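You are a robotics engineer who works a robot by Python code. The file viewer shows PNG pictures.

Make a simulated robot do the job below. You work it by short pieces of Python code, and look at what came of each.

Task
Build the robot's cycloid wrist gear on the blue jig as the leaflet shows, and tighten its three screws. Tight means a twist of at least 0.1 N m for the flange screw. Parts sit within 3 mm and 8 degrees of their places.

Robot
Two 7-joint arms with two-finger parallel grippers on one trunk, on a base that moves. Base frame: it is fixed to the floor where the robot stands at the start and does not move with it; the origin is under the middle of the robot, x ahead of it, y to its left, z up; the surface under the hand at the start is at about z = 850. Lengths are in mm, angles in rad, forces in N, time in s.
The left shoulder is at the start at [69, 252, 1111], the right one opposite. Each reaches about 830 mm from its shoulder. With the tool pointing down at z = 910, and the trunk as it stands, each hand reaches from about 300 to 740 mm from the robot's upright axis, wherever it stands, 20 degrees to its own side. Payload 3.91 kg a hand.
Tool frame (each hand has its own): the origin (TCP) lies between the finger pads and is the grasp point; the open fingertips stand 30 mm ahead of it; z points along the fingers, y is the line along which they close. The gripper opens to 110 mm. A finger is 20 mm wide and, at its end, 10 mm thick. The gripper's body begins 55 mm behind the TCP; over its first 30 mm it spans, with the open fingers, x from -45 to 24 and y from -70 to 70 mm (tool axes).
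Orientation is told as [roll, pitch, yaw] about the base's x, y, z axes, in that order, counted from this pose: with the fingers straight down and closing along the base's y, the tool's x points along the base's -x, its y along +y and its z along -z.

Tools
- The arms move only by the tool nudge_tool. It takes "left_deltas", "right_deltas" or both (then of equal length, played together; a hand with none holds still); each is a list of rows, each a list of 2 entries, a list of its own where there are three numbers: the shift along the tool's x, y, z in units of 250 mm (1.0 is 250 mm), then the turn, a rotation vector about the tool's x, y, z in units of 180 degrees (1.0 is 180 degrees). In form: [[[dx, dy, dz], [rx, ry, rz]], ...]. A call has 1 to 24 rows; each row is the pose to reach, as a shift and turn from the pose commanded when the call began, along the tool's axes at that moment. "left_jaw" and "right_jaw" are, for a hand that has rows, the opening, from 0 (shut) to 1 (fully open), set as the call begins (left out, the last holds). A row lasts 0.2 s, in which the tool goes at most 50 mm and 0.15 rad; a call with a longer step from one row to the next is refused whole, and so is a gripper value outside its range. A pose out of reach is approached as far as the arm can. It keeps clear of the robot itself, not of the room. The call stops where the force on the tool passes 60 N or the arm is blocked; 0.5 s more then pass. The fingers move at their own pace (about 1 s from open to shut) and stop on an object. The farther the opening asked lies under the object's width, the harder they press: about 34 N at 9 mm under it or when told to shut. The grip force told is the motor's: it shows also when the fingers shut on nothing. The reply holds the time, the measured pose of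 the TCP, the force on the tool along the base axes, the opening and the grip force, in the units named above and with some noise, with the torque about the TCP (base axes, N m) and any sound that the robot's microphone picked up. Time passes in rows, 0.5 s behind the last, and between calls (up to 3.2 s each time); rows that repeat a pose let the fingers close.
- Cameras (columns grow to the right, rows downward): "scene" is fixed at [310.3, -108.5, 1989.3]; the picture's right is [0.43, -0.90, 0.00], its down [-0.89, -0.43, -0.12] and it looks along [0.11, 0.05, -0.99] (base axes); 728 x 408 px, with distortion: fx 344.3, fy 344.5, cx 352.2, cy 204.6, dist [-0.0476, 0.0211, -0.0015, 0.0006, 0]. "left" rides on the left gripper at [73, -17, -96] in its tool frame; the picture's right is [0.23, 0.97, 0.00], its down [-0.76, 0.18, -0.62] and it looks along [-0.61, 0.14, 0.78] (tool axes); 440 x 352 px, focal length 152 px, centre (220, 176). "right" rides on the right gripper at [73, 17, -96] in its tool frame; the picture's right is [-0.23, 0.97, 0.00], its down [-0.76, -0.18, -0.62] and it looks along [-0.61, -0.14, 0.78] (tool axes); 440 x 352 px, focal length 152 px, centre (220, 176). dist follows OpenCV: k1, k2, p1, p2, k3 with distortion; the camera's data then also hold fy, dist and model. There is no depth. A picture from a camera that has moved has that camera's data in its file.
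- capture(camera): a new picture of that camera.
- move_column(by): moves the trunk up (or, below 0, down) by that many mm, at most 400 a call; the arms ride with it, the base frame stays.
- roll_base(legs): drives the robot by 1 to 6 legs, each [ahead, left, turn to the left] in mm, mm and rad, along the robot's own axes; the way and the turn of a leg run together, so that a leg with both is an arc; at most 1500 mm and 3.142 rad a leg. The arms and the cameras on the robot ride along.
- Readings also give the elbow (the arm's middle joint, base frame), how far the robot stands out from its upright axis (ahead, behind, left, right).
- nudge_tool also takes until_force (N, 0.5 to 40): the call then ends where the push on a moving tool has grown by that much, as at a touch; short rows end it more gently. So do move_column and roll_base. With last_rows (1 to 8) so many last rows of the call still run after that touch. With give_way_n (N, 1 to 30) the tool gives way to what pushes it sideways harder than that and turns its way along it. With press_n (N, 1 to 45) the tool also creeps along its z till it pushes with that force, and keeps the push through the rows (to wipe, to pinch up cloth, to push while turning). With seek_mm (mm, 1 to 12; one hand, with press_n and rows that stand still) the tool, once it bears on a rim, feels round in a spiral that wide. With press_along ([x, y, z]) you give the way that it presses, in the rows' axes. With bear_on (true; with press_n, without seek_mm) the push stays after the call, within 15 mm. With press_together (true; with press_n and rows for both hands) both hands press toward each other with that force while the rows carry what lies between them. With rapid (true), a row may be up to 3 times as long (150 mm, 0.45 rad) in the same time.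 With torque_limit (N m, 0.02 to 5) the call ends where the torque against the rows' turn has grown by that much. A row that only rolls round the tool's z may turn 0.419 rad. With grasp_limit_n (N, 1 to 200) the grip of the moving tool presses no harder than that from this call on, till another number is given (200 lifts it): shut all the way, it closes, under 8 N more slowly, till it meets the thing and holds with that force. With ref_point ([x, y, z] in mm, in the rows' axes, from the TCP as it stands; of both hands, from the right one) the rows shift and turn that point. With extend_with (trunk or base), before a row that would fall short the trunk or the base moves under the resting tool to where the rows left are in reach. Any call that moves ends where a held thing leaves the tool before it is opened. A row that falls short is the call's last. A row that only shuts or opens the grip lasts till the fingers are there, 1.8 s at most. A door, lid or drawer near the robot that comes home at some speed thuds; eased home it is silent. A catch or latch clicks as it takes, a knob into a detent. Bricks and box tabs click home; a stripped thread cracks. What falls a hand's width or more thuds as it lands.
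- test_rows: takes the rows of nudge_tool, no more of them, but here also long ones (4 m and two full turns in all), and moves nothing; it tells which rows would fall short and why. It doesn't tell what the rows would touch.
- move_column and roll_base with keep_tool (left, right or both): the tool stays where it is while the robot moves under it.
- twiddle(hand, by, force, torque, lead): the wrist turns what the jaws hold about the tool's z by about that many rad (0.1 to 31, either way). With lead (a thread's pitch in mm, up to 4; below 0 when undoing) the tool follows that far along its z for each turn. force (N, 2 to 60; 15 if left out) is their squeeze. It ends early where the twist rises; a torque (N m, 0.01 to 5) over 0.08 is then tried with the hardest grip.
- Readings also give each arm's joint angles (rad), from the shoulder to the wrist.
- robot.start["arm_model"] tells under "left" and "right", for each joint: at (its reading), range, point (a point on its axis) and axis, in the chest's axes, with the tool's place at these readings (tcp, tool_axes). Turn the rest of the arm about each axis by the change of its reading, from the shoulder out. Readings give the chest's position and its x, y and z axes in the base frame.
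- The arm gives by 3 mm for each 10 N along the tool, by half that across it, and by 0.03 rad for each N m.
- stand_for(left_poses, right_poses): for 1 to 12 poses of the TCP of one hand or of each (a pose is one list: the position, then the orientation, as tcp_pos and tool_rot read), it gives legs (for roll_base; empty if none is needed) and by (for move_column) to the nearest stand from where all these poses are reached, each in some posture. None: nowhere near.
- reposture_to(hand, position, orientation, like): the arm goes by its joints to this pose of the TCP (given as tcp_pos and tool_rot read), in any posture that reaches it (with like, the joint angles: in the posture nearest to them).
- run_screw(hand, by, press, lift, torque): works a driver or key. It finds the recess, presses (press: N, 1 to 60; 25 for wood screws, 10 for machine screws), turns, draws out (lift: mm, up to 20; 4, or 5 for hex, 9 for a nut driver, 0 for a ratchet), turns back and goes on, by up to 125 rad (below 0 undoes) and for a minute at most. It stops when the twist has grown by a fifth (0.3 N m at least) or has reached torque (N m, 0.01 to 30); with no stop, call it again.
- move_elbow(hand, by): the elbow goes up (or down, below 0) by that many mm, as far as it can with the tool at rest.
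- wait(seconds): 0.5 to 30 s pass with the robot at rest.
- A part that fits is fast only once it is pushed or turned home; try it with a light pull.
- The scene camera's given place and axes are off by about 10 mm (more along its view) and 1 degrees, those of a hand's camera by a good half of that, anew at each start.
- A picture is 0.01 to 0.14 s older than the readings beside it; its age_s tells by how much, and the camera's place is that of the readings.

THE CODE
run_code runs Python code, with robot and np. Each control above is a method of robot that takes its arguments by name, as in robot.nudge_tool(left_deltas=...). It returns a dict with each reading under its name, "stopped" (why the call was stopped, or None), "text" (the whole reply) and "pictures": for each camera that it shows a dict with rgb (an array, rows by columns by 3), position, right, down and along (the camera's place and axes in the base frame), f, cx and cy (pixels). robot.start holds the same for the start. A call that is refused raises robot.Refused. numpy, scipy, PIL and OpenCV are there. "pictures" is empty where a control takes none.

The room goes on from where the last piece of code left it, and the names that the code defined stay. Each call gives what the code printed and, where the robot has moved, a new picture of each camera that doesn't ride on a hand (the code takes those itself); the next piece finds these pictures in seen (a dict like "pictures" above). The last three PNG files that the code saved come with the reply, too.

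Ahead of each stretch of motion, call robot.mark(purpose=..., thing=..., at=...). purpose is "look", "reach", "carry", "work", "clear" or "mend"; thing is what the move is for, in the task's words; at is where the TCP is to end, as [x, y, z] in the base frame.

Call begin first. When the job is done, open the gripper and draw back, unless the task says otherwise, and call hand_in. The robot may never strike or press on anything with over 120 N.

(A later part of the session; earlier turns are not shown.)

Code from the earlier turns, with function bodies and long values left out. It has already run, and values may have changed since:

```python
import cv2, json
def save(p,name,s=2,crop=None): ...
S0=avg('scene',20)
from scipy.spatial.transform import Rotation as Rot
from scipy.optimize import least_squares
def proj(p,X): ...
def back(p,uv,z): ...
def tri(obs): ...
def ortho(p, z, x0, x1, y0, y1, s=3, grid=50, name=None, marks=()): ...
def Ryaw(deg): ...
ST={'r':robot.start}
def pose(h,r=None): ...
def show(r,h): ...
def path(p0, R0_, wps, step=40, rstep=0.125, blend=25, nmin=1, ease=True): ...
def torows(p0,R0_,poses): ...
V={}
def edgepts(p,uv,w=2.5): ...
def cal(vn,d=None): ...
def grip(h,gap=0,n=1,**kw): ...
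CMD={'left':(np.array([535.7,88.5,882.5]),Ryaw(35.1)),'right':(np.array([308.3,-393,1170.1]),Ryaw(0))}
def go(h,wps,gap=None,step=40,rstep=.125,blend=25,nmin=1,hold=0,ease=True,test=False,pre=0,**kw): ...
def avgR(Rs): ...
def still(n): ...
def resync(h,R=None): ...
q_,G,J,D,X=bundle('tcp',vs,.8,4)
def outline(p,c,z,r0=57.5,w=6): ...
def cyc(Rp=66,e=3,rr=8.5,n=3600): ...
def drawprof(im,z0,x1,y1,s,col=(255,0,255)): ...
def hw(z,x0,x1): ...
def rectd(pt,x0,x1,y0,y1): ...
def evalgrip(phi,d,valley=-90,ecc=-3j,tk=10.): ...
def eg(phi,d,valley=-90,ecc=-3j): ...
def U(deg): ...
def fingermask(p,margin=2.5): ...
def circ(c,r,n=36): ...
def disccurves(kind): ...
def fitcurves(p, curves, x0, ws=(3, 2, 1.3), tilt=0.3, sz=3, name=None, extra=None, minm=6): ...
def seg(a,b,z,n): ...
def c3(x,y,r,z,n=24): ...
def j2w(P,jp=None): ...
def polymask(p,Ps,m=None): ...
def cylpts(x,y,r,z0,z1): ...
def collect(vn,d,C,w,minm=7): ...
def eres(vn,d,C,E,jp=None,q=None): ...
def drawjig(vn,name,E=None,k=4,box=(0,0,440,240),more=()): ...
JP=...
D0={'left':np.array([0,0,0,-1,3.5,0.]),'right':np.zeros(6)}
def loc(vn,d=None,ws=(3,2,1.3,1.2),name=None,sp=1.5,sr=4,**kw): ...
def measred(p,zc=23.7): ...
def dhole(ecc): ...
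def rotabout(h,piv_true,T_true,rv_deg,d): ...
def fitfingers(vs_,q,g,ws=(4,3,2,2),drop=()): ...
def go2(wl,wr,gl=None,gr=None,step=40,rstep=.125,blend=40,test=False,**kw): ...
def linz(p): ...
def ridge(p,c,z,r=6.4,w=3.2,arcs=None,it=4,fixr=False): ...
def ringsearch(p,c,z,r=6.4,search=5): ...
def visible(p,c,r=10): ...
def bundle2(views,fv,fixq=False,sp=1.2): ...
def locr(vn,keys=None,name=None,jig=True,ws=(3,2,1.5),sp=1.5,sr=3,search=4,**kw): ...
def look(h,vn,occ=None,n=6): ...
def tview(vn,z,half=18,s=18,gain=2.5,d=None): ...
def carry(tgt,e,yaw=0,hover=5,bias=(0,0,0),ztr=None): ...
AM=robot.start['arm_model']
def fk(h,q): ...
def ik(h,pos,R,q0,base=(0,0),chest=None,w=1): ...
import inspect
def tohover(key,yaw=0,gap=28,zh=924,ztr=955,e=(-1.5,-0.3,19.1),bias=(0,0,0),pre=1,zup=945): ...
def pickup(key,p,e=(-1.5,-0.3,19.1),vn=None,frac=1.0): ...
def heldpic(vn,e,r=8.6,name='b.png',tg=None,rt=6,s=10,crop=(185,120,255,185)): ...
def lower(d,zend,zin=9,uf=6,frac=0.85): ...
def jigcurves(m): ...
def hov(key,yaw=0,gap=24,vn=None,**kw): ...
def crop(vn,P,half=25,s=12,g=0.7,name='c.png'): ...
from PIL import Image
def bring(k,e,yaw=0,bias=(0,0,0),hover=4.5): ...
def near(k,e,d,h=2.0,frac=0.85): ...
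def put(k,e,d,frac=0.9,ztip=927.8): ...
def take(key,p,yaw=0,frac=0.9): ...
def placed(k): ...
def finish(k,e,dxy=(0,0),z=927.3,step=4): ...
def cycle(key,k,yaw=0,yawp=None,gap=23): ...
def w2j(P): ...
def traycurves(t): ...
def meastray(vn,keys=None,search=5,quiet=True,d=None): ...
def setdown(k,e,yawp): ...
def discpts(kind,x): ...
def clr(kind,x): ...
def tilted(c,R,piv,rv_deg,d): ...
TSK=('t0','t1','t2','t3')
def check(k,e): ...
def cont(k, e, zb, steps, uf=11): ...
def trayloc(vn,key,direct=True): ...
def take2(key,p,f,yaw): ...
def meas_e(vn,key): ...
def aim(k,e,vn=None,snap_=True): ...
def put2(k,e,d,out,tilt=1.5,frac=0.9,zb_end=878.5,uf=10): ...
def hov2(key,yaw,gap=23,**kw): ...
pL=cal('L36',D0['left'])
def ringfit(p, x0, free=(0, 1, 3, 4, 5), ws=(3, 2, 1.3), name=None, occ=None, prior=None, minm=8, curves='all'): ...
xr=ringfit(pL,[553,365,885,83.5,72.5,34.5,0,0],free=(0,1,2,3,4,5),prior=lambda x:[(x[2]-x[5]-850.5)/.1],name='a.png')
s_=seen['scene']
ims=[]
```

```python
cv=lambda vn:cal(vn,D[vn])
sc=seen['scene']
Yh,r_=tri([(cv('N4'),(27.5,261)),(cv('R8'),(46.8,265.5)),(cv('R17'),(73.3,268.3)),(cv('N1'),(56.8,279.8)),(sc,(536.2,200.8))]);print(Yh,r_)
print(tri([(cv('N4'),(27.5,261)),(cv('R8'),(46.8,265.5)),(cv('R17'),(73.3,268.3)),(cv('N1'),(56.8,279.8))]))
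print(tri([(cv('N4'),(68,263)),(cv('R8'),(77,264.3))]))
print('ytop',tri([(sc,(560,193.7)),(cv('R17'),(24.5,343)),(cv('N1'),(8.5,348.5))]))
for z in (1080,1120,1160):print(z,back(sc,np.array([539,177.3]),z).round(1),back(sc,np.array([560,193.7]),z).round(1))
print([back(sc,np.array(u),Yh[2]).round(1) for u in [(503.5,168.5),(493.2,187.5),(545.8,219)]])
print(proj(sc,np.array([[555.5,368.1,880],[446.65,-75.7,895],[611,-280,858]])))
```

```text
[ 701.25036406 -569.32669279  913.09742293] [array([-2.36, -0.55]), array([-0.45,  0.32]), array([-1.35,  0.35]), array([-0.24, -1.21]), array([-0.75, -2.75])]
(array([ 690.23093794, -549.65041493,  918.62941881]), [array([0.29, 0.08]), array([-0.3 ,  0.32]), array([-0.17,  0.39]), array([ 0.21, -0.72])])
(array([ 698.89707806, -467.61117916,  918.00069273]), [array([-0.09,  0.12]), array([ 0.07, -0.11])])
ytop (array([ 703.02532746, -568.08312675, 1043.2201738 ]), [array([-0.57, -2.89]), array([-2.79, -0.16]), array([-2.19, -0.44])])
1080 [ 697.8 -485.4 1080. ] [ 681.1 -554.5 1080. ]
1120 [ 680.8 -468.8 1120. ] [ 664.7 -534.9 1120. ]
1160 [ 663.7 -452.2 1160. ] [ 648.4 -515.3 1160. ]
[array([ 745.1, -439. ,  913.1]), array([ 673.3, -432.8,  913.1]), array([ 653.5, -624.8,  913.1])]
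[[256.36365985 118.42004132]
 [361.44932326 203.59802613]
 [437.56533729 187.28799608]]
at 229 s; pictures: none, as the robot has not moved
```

```python
rp=lambda x,y,z,yw:[x,y,z,0,0,np.radians(yw)]
RP=[rp(703,-480,1040,-5),rp(703,-480,1120,-5),rp(454,-450,1055,-5),rp(454,-390,1120,-5),rp(446,-116,1085,-5),rp(479,-60,1085,-5),rp(415,-60,1120,-5),rp(611,-280,900,0),rp(446,-79,950,-38)]
o=robot.stand_for(right_poses=RP,left_poses=[rp(366.6,-78.7,910,-90),rp(366.6,-78.7,970,-90)]);print(o if o is None else {k:v for k,v in o.items() if k!='pictures'})
o=robot.stand_for(right_poses=RP);print(o if o is None else {k:v for k,v in o.items() if k!='pictures'})
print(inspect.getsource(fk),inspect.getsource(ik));print(robot.start['arm_model']['right'])
print({k:robot.start[k] for k in ['chest position','chest axes','stands out']})
```

```text
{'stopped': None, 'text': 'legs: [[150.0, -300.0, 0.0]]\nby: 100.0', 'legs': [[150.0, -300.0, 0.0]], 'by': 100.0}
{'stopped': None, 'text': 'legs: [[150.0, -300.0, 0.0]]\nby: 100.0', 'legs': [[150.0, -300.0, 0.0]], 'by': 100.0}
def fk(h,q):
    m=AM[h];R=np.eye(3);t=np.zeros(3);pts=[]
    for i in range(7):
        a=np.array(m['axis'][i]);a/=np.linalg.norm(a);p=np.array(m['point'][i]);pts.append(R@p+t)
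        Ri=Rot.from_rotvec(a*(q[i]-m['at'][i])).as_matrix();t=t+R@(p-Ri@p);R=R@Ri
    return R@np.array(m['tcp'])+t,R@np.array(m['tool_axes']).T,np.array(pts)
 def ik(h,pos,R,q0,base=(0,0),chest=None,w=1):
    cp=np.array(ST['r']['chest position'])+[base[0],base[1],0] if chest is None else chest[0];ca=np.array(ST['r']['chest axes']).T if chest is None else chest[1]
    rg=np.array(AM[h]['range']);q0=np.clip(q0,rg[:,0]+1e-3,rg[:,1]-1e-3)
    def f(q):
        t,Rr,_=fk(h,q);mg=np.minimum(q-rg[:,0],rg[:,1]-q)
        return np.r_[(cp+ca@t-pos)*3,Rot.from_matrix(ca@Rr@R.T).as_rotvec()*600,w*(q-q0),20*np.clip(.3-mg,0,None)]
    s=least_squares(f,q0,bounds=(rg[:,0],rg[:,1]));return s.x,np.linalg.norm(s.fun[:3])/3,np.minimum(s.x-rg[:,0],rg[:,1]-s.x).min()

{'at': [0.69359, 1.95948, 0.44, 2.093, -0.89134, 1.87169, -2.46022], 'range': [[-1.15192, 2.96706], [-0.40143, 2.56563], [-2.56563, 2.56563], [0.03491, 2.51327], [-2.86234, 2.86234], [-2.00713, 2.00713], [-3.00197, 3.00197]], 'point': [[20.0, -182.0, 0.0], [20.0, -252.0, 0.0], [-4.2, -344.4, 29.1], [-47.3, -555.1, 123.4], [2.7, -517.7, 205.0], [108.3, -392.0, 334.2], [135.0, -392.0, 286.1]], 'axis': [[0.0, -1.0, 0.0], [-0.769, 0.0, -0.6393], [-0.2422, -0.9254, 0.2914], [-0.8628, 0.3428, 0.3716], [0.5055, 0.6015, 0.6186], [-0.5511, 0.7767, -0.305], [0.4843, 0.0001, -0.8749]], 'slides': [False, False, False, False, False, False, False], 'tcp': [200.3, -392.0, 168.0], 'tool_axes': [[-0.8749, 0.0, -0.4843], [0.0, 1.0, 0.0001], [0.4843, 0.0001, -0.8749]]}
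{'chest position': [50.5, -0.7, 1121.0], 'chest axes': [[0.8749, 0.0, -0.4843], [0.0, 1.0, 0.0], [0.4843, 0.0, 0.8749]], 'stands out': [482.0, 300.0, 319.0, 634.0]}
at 229 s; pictures: scene
```

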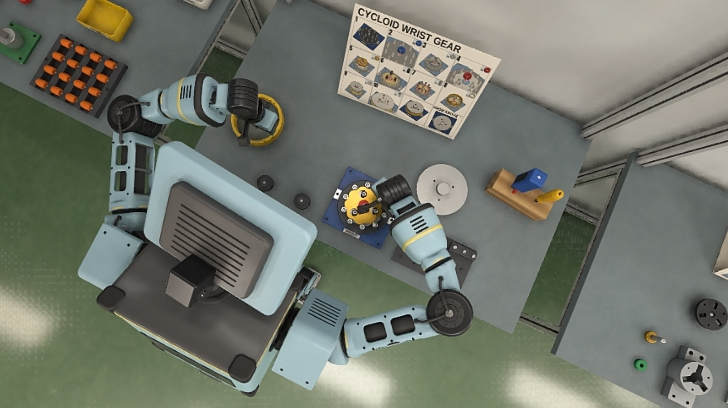

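```python
a=Image.fromarray(seen['scene']['rgb']).crop((230,200,430,400)).resize((900,900),Image.LANCZOS)
b=Image.fromarray(S0['rgb']).crop((230,200,430,400)).resize((900,900),Image.LANCZOS)
Image.fromarray(np.hstack([np.array(a),np.array(b)])).save('a.png')
save(seen['scene'],'b.png',2.4)
for u in [(316,238),(400,277),(514,332),(590,128),(275,0)]:print(u,back(sc,np.array(u,float),850).round(0))
for z in (150,300,500):print(z,back(sc,np.array((321,277.)),z).round(0))
```

```text
(316, 238) [284.  11. 850.]
(400, 277) [ 289. -292.  850.]
(514, 332) [ 288. -700.  850.]
(590, 128) [1038. -679.  850.]
(275, 0) [990. 532. 850.]
150 [ 96. -29. 150.]
300 [113. -36. 300.]
500 [137. -44. 500.]
at 229 s; pictures: a.png, b.png
```

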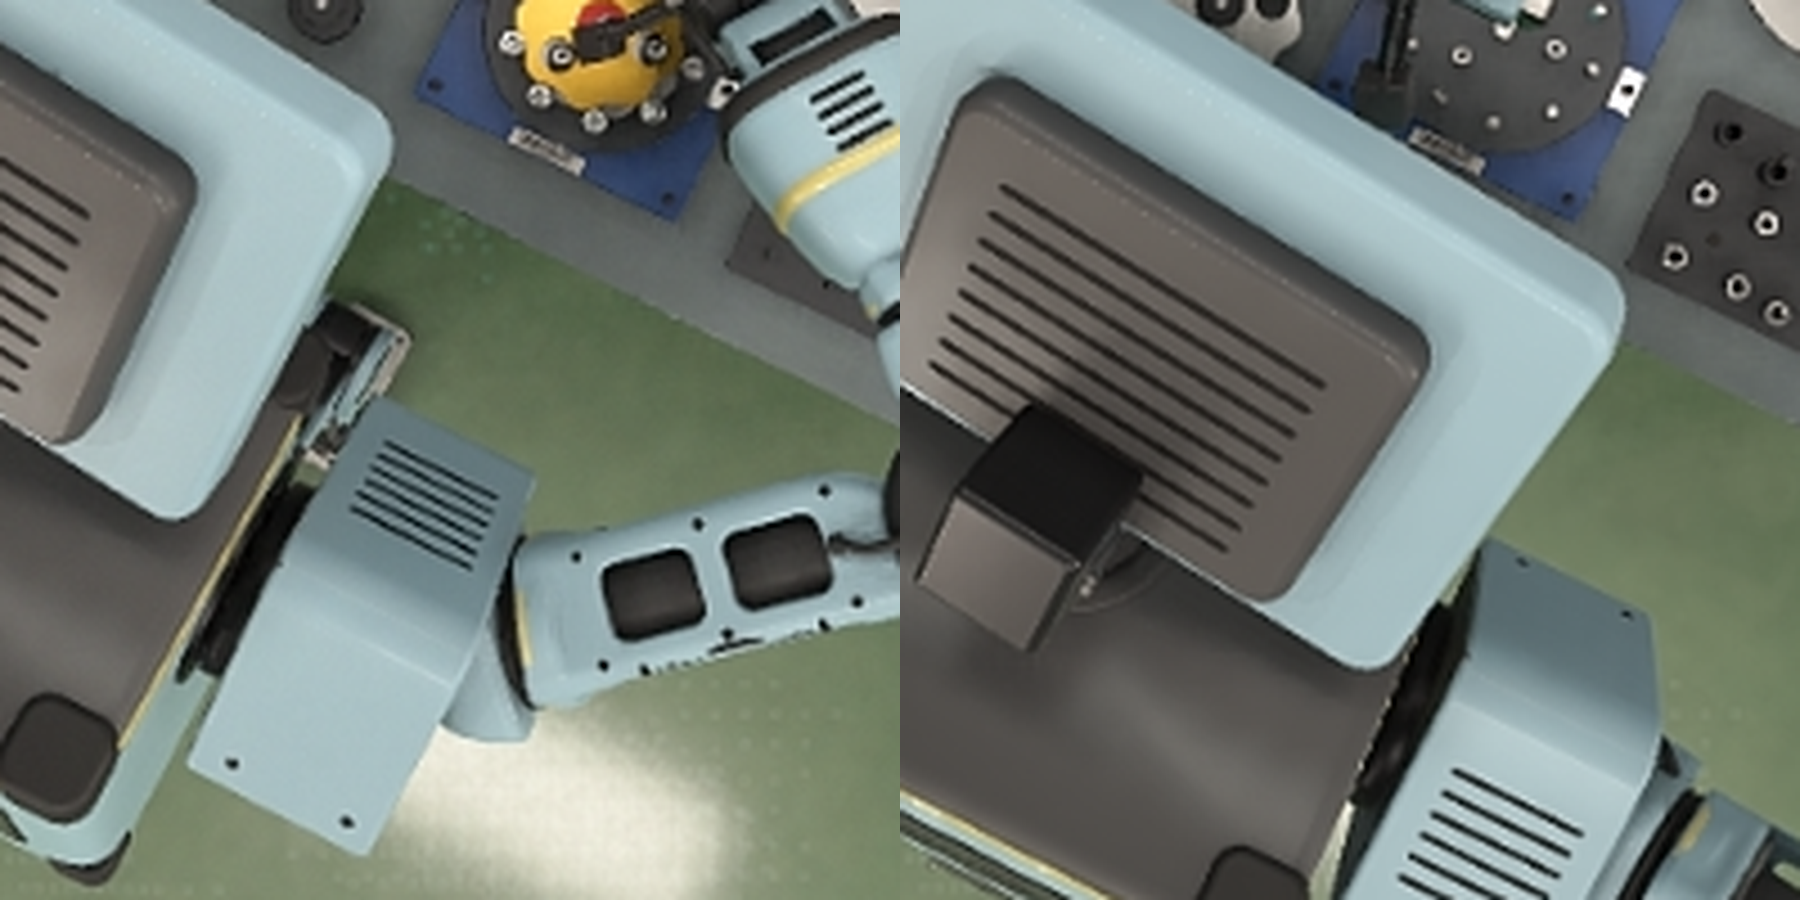

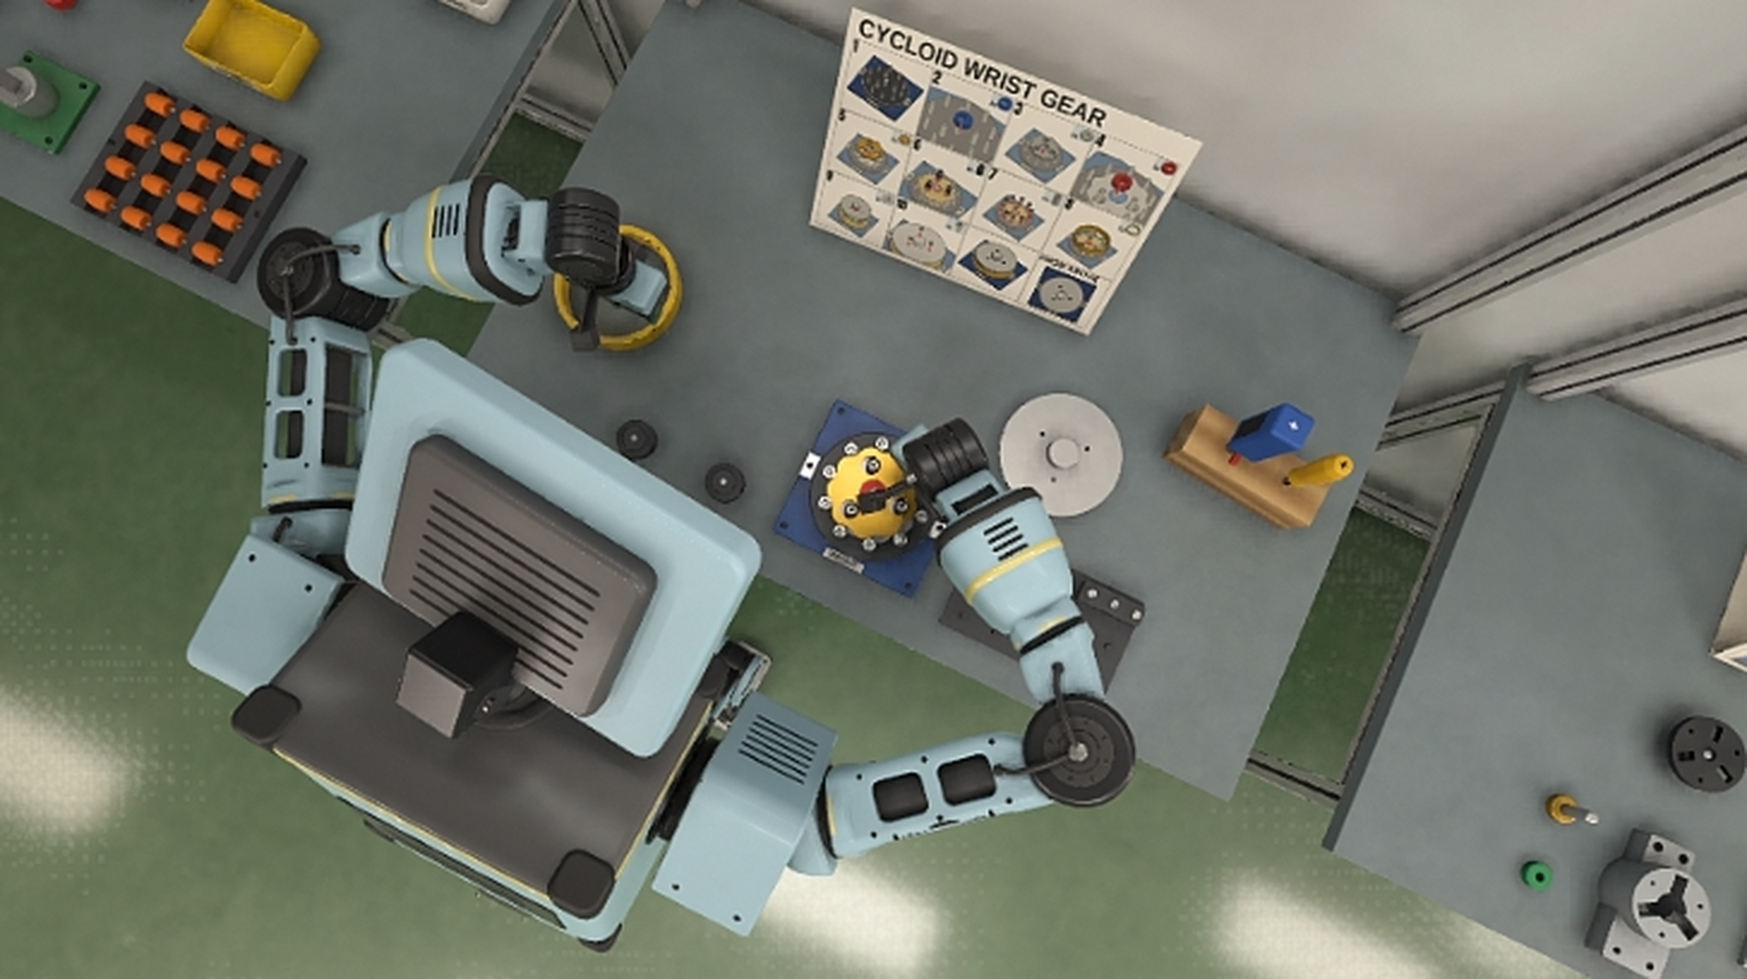

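```python
qr=np.array(ST['r']['right_joint angles']);ql=np.array(ST['r']['left_joint angles']);print(qr,ql)
def chestat(bx,by,hd,dz=0,bow=29.1,cx=50):
    Rz=Rot.from_rotvec([0,0,np.radians(hd)]).as_matrix();Ry=Rot.from_rotvec([0,np.radians(bow),0]).as_matrix()
    return (np.array([bx,by,0])+Rz@[cx,0,1120+dz],Rz@Ry)
print(chestat(1.4,142.6,0)[1].T.round(3))
TG=[('drv',703,-480,1040,-5),('drvup',703,-480,1110,-5),('scr',454,-453,1055,-25),('p0',446,-116,1085,-25),('p1',479,-60,1085,-25),('p2',415,-60,1085,-25),('p2u',415,-60,1125,-25),('fl',611,-280,900,0),('flj',446,-79,950,-38)]
for st in [(1,143,0,0,29,50),(80,70,0,0,29,50),(120,70,0,0,29,50),(120,70,0,120,18,30),(130,40,0,120,18,30),(130,100,0,120,18,30),(80,0,15,120,18,30),(80,-40,20,120,18,30),(50,-60,25,120,18,30),(100,0,10,0,29,50)]:
    ch=chestat(*st);o=[]
    for n_,x,y,z,yw in TG:
        q,er_,mg=ik('right',np.array([x,y,z],float),Ryaw(yw),qr,chest=ch)
        o.append('%s %.0f/%.2f(j%d)'%(n_,er_,mg,np.minimum(q-np.array(AM['right']['range'])[:,0],np.array(AM['right']['range'])[:,1]-q).argmin()+1))
    print(st,' '.join(o))
```

```text
[-0.616  2.257  1.026  1.923 -1.372  1.304 -1.766] [ 2.105  0.572 -1.36   1.707  1.625 -1.792  1.148]
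[[ 0.874  0.    -0.486]
 [ 0.     1.     0.   ]
 [ 0.486  0.     0.874]]
(1, 143, 0, 0, 29, 50) drv 62/0.00(j7) drvup 70/0.00(j7) scr 0/0.29(j7) p0 0/0.32(j2) p1 0/0.17(j2) p2 0/0.26(j2) p2u 0/0.23(j2) fl 0/0.14(j7) flj 0/0.29(j2)
(80, 70, 0, 0, 29, 50) drv 19/0.00(j7) drvup 26/0.00(j7) scr 0/0.47(j6) p0 0/0.26(j2) p1 0/0.06(j2) p2 0/0.10(j2) p2u 0/0.09(j2) fl 0/0.36(j2) flj 0/0.17(j2)
(120, 70, 0, 0, 29, 50) drv 9/0.00(j7) drvup 15/0.00(j7) scr 0/0.35(j2) p0 0/0.20(j4) p1 0/0.09(j2) p2 0/0.11(j2) p2u 0/0.10(j2) fl 0/0.46(j2) flj 0/0.08(j4)
(120, 70, 0, 120, 18, 30) drv 9/0.00(j7) drvup 11/0.00(j7) scr 0/0.32(j6) p0 0/0.11(j4) p1 0/0.08(j2) p2 0/0.07(j4) p2u 0/0.10(j2) fl 0/0.21(j1) flj 0/0.03(j2)
(130, 40, 0, 120, 18, 30) drv 0/0.00(j7) drvup 1/0.00(j7) scr 0/0.31(j6) p0 0/0.11(j4) p1 0/0.00(j2) p2 2/0.00(j2) p2u 1/0.00(j2) fl 0/0.19(j2) flj 3/0.00(j1)
(130, 100, 0, 120, 18, 30) drv 14/0.00(j7) drvup 16/0.00(j7) scr 0/0.30(j6) p0 0/0.06(j4) p1 0/0.18(j2) p2 0/0.00(j4) p2u 0/0.03(j4) fl 0/0.26(j1) flj 0/0.12(j2)
(80, 0, 15, 120, 18, 30) drv 0/0.09(j7) drvup 0/0.09(j7) scr 0/0.24(j6) p0 0/0.09(j4) p1 0/0.17(j2) p2 0/0.09(j4) p2u 0/0.12(j4) fl 0/0.30(j1) flj 0/0.09(j2)
(80, -40, 20, 120, 18, 30) drv 0/0.23(j7) drvup 0/0.22(j7) scr 0/0.19(j4) p0 0/0.07(j4) p1 0/0.15(j2) p2 0/0.10(j2) p2u 0/0.12(j2) fl 0/0.30(j1) flj 0/0.07(j2)
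(50, -60, 25, 120, 18, 30) drv 0/0.23(j7) drvup 0/0.22(j7) scr 0/0.20(j4) p0 0/0.12(j4) p1 0/0.22(j2) p2 0/0.16(j4) p2u 0/0.18(j4) fl 0/0.30(j1) flj 0/0.13(j2)
(100, 0, 10, 0, 29, 50) drv 0/0.12(j7) drvup 0/0.05(j7) scr 0/0.30(j2) p0 0/0.19(j4) p1 0/0.07(j2) p2 0/0.05(j2) p2u 0/0.05(j2) fl 0/0.54(j4) flj 0/0.10(j4)
at 229 s; pictures: none, as the robot has not moved
```

```python
RC=xr[:2].copy()
for ang in (144,36,108,72):
    u=np.exp(1j*np.radians(ang));c=JP[0]+1j*JP[1];o_=[]
    for kind,x in (('g',[446.35,-81.9,0,29.35]),('y',[447.0,-75.4,0,150.15])):
        o=(cyc()*(1 if kind=='g' else np.exp(1j*np.radians(20)))*np.exp(1j*np.radians(x[3]))+x[0]+1j*x[1]-c)/u
        o_.append(o.real[(abs(o.imag)<11)&(o.real>0)].max().round(1))
    P_=np.array(JP[:2])+80*U(ang)[:2];print(ang,o_,P_.round(1))
    for yw,sg in ((ang+90-360,1),(ang-90,-1)):
        y0=-30 if sg>0 else 0;pk=RC-sg*80*U(y0+90)[:2]
        print('   ',yw,go('left',[((*pk,930),y0),((*pk,888),y0),((*pk,965),y0),((*(pk+P_)/2,965),(y0+yw)/2),((*P_,965),yw),((*P_,908),yw)],step=100,rstep=.5,test=True)[:150])
```

```text
144 [np.float64(57.5), np.float64(61.9)] [381.9 -31.7]
    -126 every row is in reach
    54 every row is in reach
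36 [np.float64(57.2), np.float64(62.5)] [511.4 -31.7]
    -234 left hand would fall short: row 9, 10, 11, 12 (row 9: joint 6, 7 at its end (1 is at the shoulder); short by 8.0 mm and 1.047 rad; no clear posture re
    -54 left hand would fall short: row 9, 10 (row 9: the arm would meet the robot's body; short by 36.0 mm and 0.07 rad; no clear posture reaches the last po
108 [np.float64(55.2), np.float64(63.5)] [421.9  -2.6]
    -162 every row is in reach
    18 every row is in reach
72 [np.float64(55.3), np.float64(63.8)] [471.4  -2.6]
    -198 left hand would fall short: row 8, 9, 10 (row 8: joint 6, 7 at its end (1 is at the shoulder); short by 13.0 mm and 1.396 rad; another posture of the 
    -18 every row is in reach
at 229 s; pictures: scene
```

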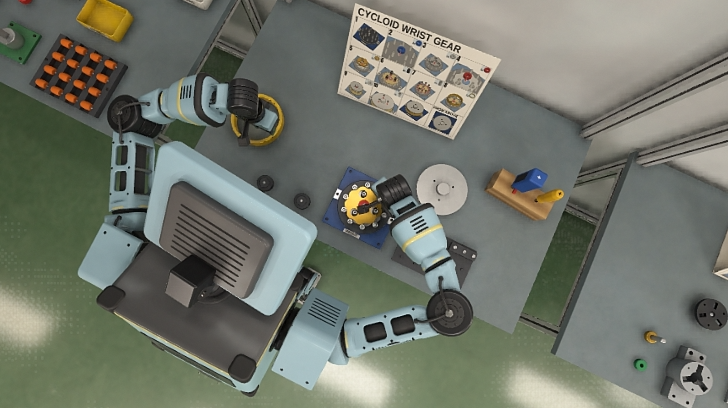

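```python
placed(6)
YW0=-60;RL=Ryaw(YW0);EL=np.array([-1.5,0,0])
pk=np.r_[RC-80*U(YW0+90)[:2],0]-RL@EL
print(pk, go('left',[((*pk[:2],922),YW0),((*pk[:2],888),YW0),((*pk[:2],965),YW0),((434,150,965),-95),((382,-32,965),-126),((382,-32,908),-126)],step=100,rstep=.5,test=True))
print(go('right',[((485,-132,955),None),((610,-280,945),-10),((610,-280,890),-10),((610,-280,975),-10),((446,-79,975),-48),((446,-79,945),-48)],step=100,rstep=.5,test=True))
```

```text
[485.47749533 329.41642464   0.        ] every row is in reach
every row is in reach
at 229 s; pictures: scene
```

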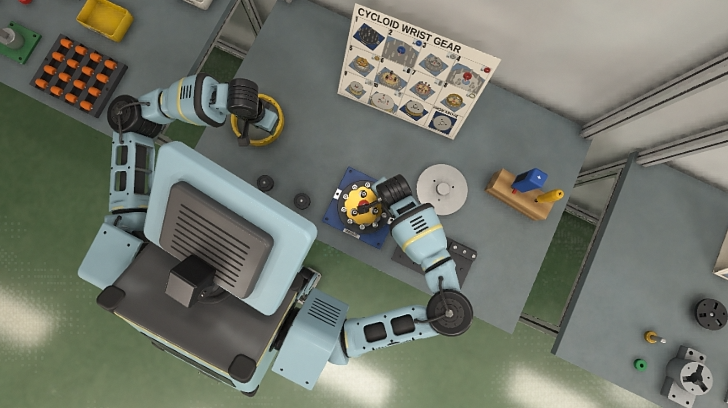

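```python
p=cal('I6',D['I6']);CMD['right']=((p['tcp']+pose('right')[0])/2,avgR([p['R'],pose('right')[1]]))
robot.mark(purpose='reach',thing='ring',at=[float(pk[0]),float(pk[1]),889])
c=CMD['right'][0]
wl=[((*pk[:2],945),YW0),((*pk[:2],923),YW0)];wr=[((*c[:2],952),None),((520,-175,962),-20),((610,-280,950),-10)]
A=path(*CMD['left'],wl,40,.125,20);B=path(*CMD['right'],wr,40,.125,14);n=max(len(A),len(B)+1)
A=path(*CMD['left'],wl,40,.125,20,nmin=n);B=[CMD['right']]+path(*CMD['right'],wr,40,.125,14,nmin=n-1);print(len(A),len(B))
r=robot.nudge_tool(left_deltas=torows(*CMD['left'],A),right_deltas=torows(*CMD['right'],B),left_jaw=26/110,right_jaw=23/110)
ST['r']=r;show(r,'left');show(r,'right');CMD['left']=A[-1];CMD['right']=B[-1]
look('left','L37');look('right','F0')
pL=cal('L37',D0['left'])
xr2=ringfit(pL,xr,free=(0,1,2,3,4,5),prior=lambda x:[(x[2]-x[5]-850.5)/.1],name='a.png')
save(V['F0'],'b.png',3)
```

```text
11 11
t 231.6 stop: None | left [485.9, 328.6, 923.8] [  0.11  -0.17 -59.87] F [-0.4, 0.1, -0.2] T [0.03, 0.0, 0.0] gap 25.9 gf 0.1
   > left joints allow a turn about the tool's z of: [2.967, -2.793]
   > right joints allow a turn about the tool's z of: [5.76, -0.175]
t 231.6 stop: None | right [610.8, -278.5, 951.0] [ 0.06  0.   -9.74] F [-0.2, -0.2, -0.5] T [-0.01, -0.02, 0.02] gap 23.5 gf 0.2
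   > left joints allow a turn about the tool's z of: [2.967, -2.793]
   > right joints allow a turn about the tool's z of: [5.76, -0.175]
L37 cmd [485.5 329.4 923. ] yaw -60.0 | read-cmd [ 0.4 -0.8  0.8] [-0.09 -0.19  0.13] | cam-cmd [ 0.3 -1.5  0.8] [-0.16 -0.11  0.09]
F0 cmd [ 610. -280.  950.] yaw -10.0 | read-cmd [0.8 1.5 1. ] [ 0.06 -0.01  0.26] | cam-cmd [ 1.5 -0.7  0.5] [ 0.12 -0.02  0.36]
ring [552.63 366.02 879.13  84.53  74.33  28.63   0.     0.  ] n [69, 29, 33, 63] med 0.12
at 232 s; pictures: scene, a.png, b.png
```

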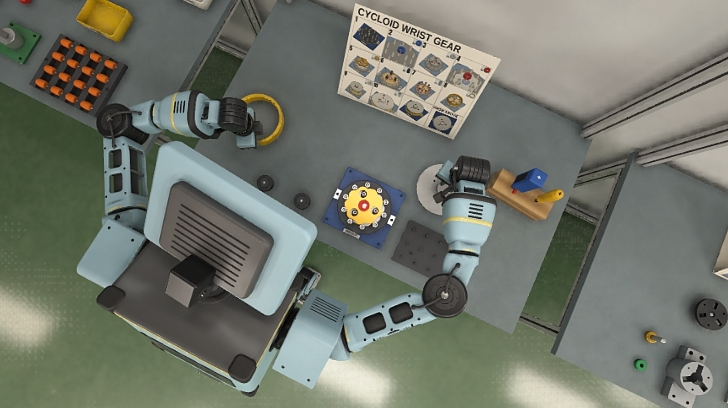

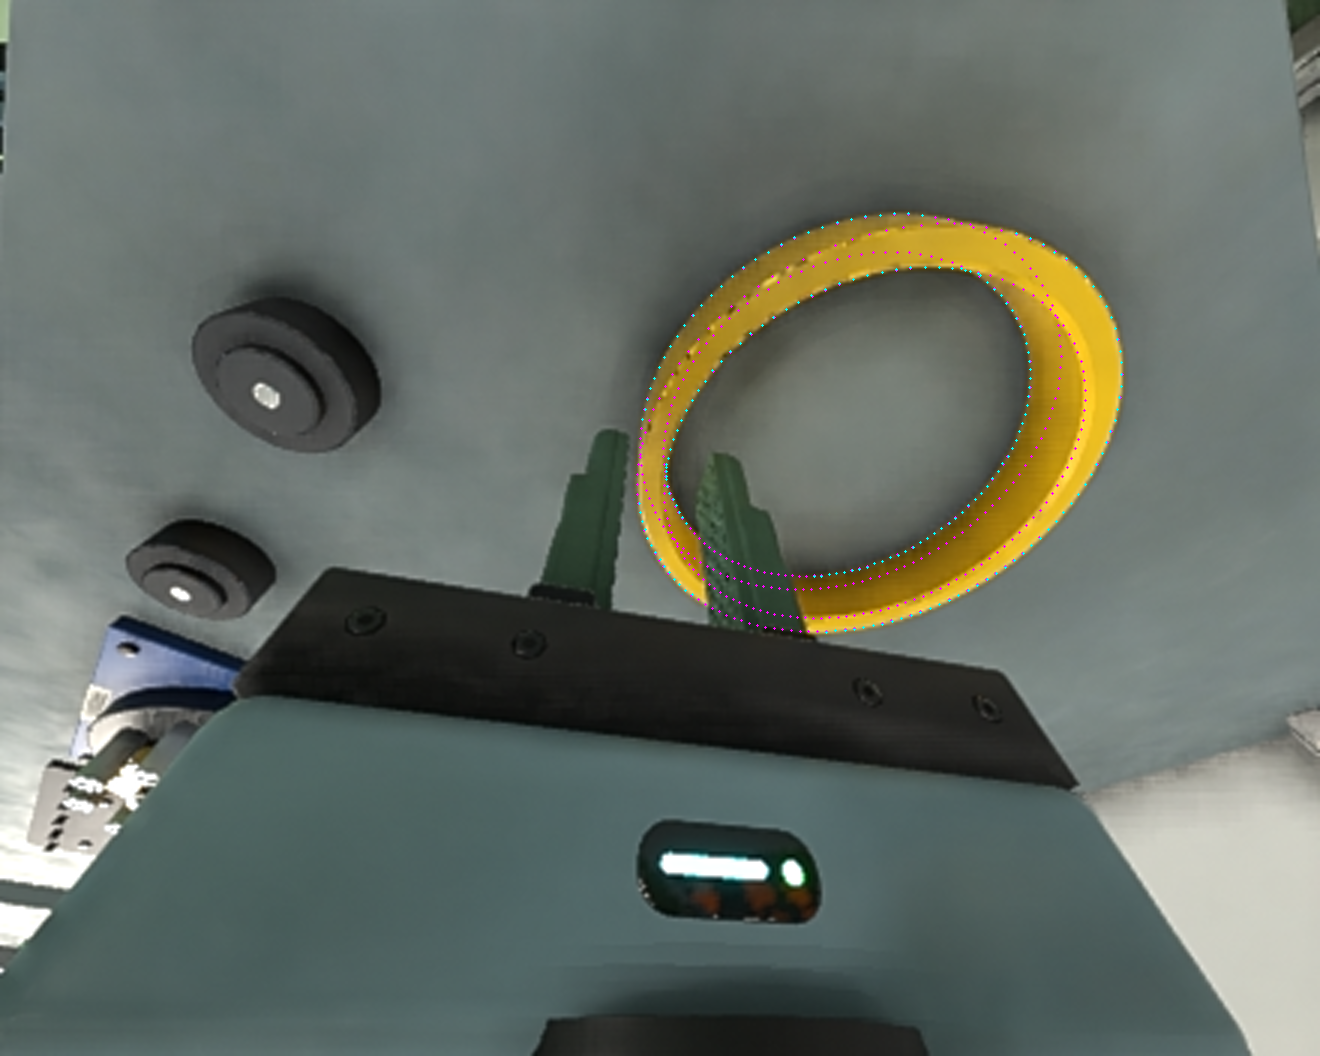

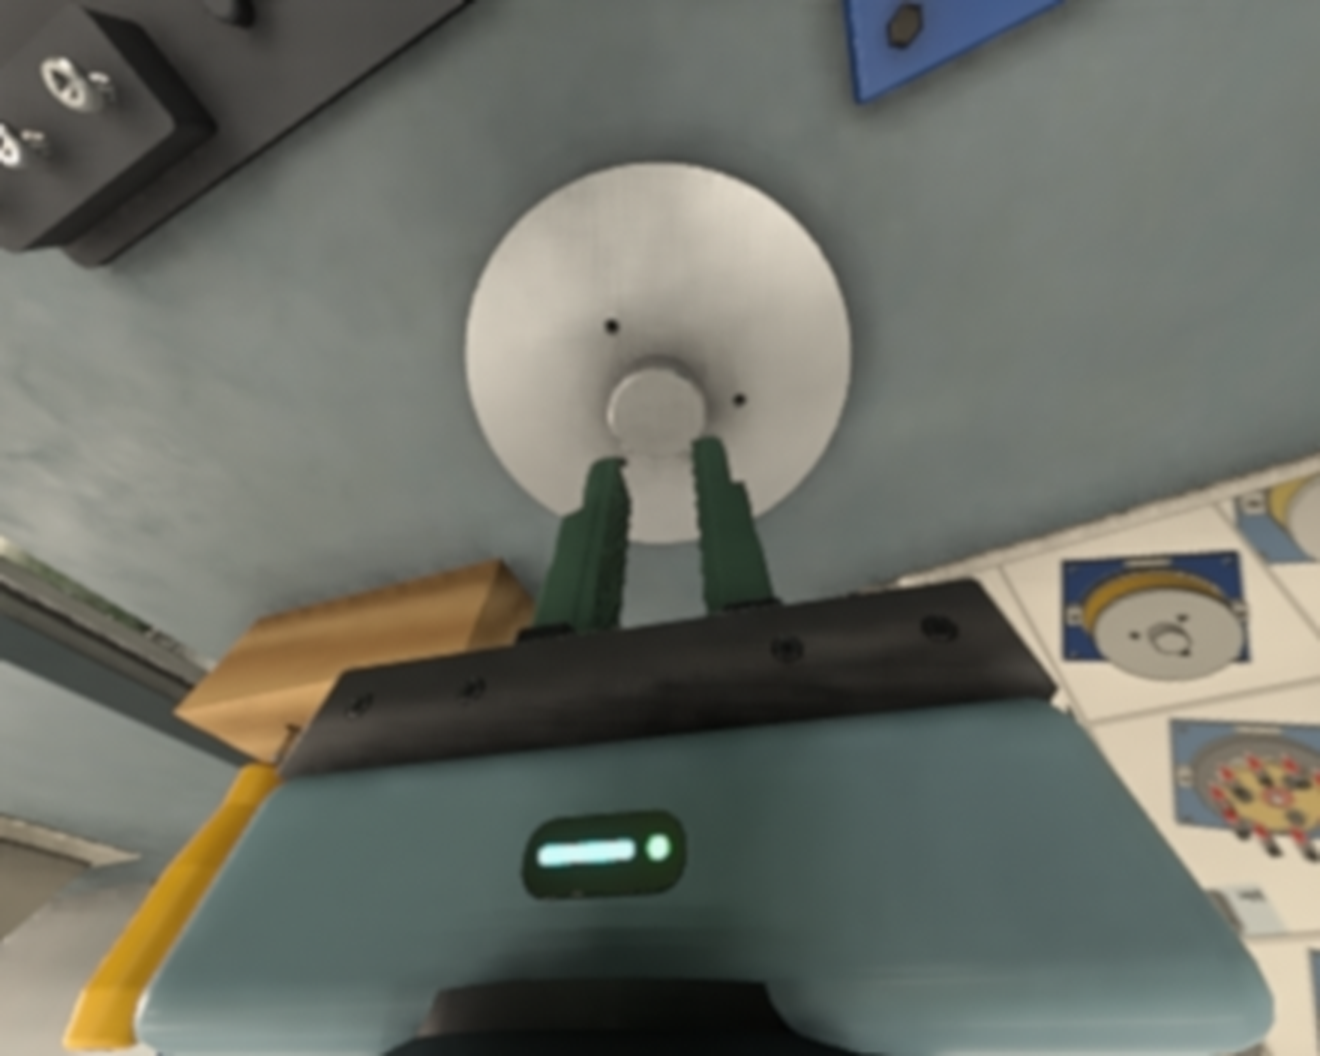

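```python
RC=xr2[:2].copy()
pk=np.r_[RC-79.6*U(YW0+90)[:2],888.5]-RL@EL
d=pk-pL['tcp'];print(d)
c=CMD['left'][0]
r=go('left',[(c+[d[0],d[1],-10],None),(c+d,None)],step=15,blend=0)
r=grip('left')
look('left','L38');pL=cal('L38',D0['left'])
xr3=ringfit(pL,xr2,free=(0,1,2,3,4,5),prior=lambda x:[(x[2]-x[5]-850.5)/.1],name='a.png')
print('ring top centre in tool',(pL['R'].T@(xr3[:3]-pL['tcp'])).round(2))
```

```text
[ -2.90448295  -0.73107165 -35.27668425]
t 232.6 stop: None | left [482.3, 328.7, 887.5] [ -0.06  -0.11 -59.82] F [0.7, 0.0, -0.1] T [0.02, -0.02, 0.01] gap 25.9 gf 0.1
   > left joints allow a turn about the tool's z of: [2.967, -2.967]
t 233.2 stop: None | left [481.3, 327.8, 886.7] [ -0.06  -0.11 -60.05] F [-0.4, -1.1, 0.1] T [-0.03, -0.02, -0.03] gap 10.7 gf 34.1
   > left joints allow a turn about the tool's z of: [2.967, -2.967]
L38 cmd [482.6 328.7 887.7] yaw -60.0 | read-cmd [-1.3 -0.9 -1. ] [-0.13 -0.01 -0.05] | cam-cmd [-1.4 -1.7  0.1] [-0.22  0.05 -0.05]
ring [549.42 365.43 879.49  84.21  74.25  28.99   0.     0.  ] n [40, 25, 23, 57] med 0.12
ring top centre in tool [-1.06 78.11  7.38]
at 233 s; pictures: scene, a.png
```

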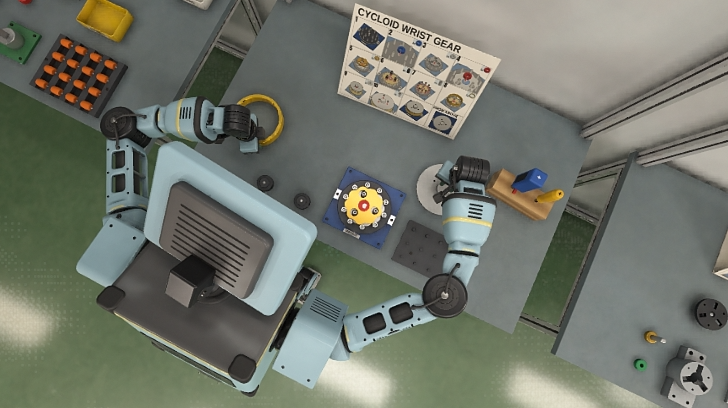

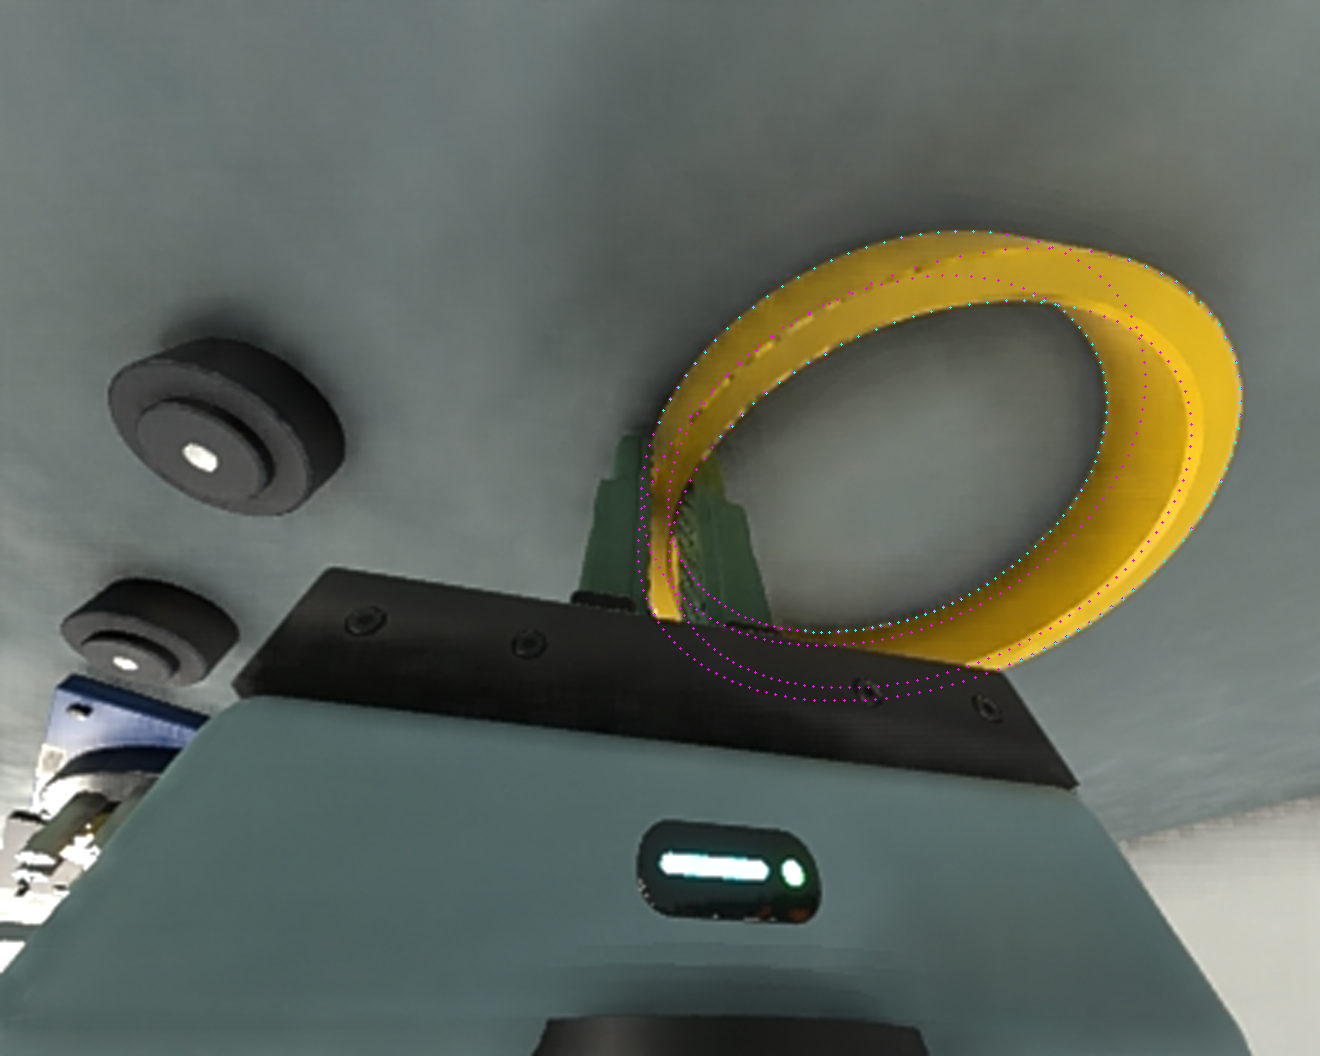

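```python
robot.mark(purpose='carry',thing='ring',at=[382,-32,911])
c=CMD['left'][0]
r=go('left',[(c+[0,0,22],None)],step=7,blend=0)
look('left','L39');pL=cal('L39',D0['left'])
x0=xr3.copy();x0[:3]=pL['tcp']+pL['R']@[-1.1,78.1,9]
xr4=ringfit(pL,x0,free=(0,1,2,6,7),ws=(6,4,2,1.3),name='a.png')
print('ring top centre in tool',(pL['R'].T@(xr4[:3]-pL['tcp'])).round(2),'hand tilt',np.degrees(Rot.from_matrix(pL['R']@RL.T).as_rotvec()).round(2))
```

```text
t 234.5 stop: None | left [482.4, 328.6, 910.1] [ -0.17  -0.17 -59.82] F [0.2, -1.2, -4.0] T [-0.16, 0.32, 0.0] gap 10.6 gf 34.0
   > left joints allow a turn about the tool's z of: [2.967, -2.793]
L39 cmd [482.6 328.7 909.7] yaw -60.0 | read-cmd [-0.2 -0.1  0.4] [-0.23  0.06  0.18] | cam-cmd [ 0.7 -0.1 -0.1] [-0.29  0.02  0.19]
ring [551.   367.26 901.56  84.21  74.25  28.99  -0.43   0.03] n [40, 25, 23, 57] med 0.09
ring top centre in tool [-0.81 78.42  7.82] hand tilt [-0.32  0.24  0.18]
at 235 s; pictures: scene, a.png
```

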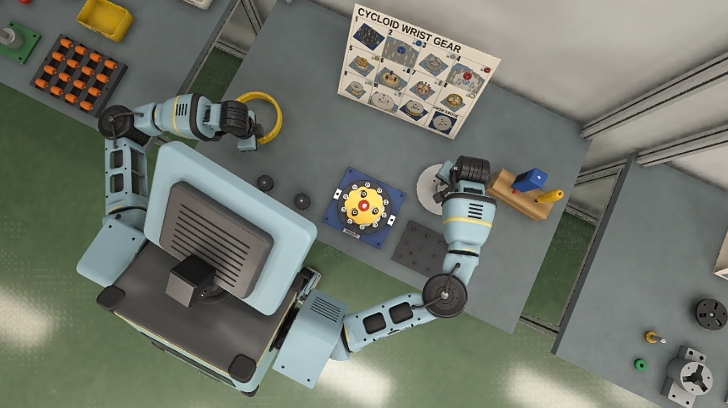

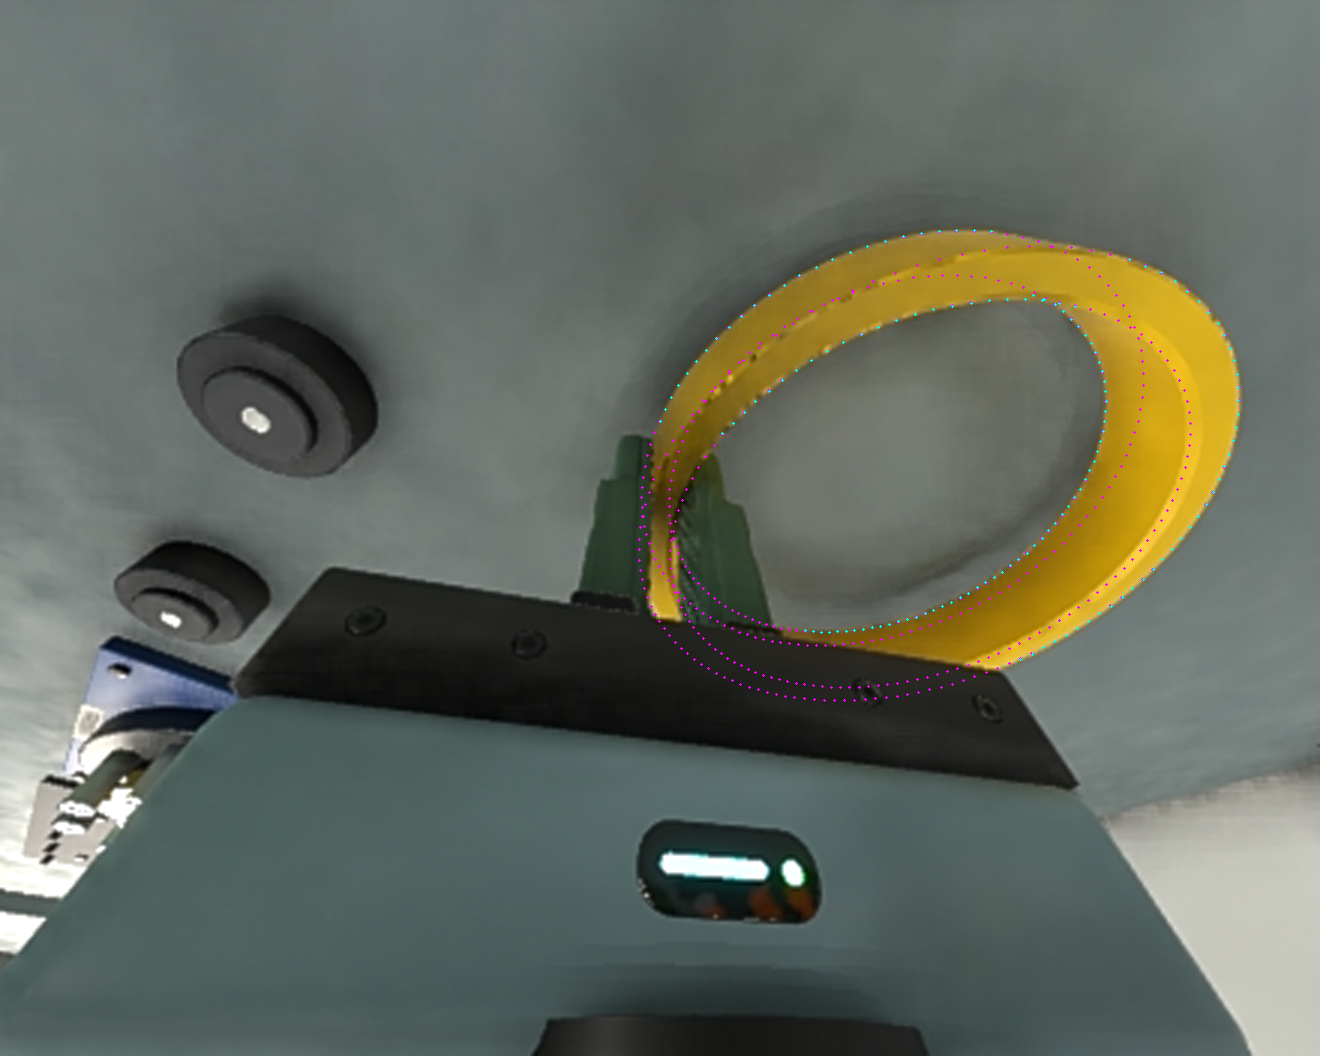

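```python
ERG=np.array([-1.5,79.7,9.0])
OCCR=[]
for a in np.arange(0,360,12.):
    OCCR.append(np.array([ERG+[r_*np.cos(np.radians(b)),r_*np.sin(np.radians(b)),z] for r_ in (73,88) for b in (a,a+12) for z in (-1.5,31.5)]))
RJ=Ryaw(-126);JC3=np.array([JP[0],JP[1],0.])
th_=JC3-RJ@ERG;th_[2]=949.5;print(th_)
c=CMD['left'][0]
r=go('left',[((c[0]-4,c[1]-12,955),YW0-3),((440,150,964),-95),((th_[0]+3,th_[1]+14,962),-126),(th_,-126)],blend=20,step=36)
look('left','L40',OCCR);V['L40']['skip']=TSK
pL=locr('L40',keys=None,name='a.png')
cen=pL['tcp']+pL['R']@(ERG+[0,0,30]);print('ring bottom centre',cen.round(2),'off',(cen-JC3)[:2].round(2),'tilt',np.degrees(pL['R'][:2,2]).round(2))
```

```text
[383.05681831 -30.6718143  949.5       ]
t 238.0 stop: None | left [383.3, -32.6, 951.2] [  -0.4     0.46 -126.11] F [-0.2, 0.3, -3.5] T [0.2, 0.25, -0.01] gap 10.6 gf 34.0
   > left joints allow a turn about the tool's z of: [0.0, 0.0]
L40 cmd [383.1 -30.7 949.5] yaw -126.0 | read-cmd [ 0.2 -1.9  1.7] [ 0.61  0.05 -0.11] | cam-cmd [ 0.1 -2.5  2.1] [ 0.63  0.11 -0.21]
L40 loc [ 2.2  1.2 -0.7  6.  -3.3 -2.3] edges 391 pts 0 med 0.75 | tcp [385.41 -31.72 950.71] yaw -126.30 true-cmd [ 2.36 -1.05  1.21]
ring bottom centre [448.84 -79.44 911.02] off [ 2.18 -0.71] tilt [0.11 0.96]
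at 238 s; pictures: scene, a.png
```

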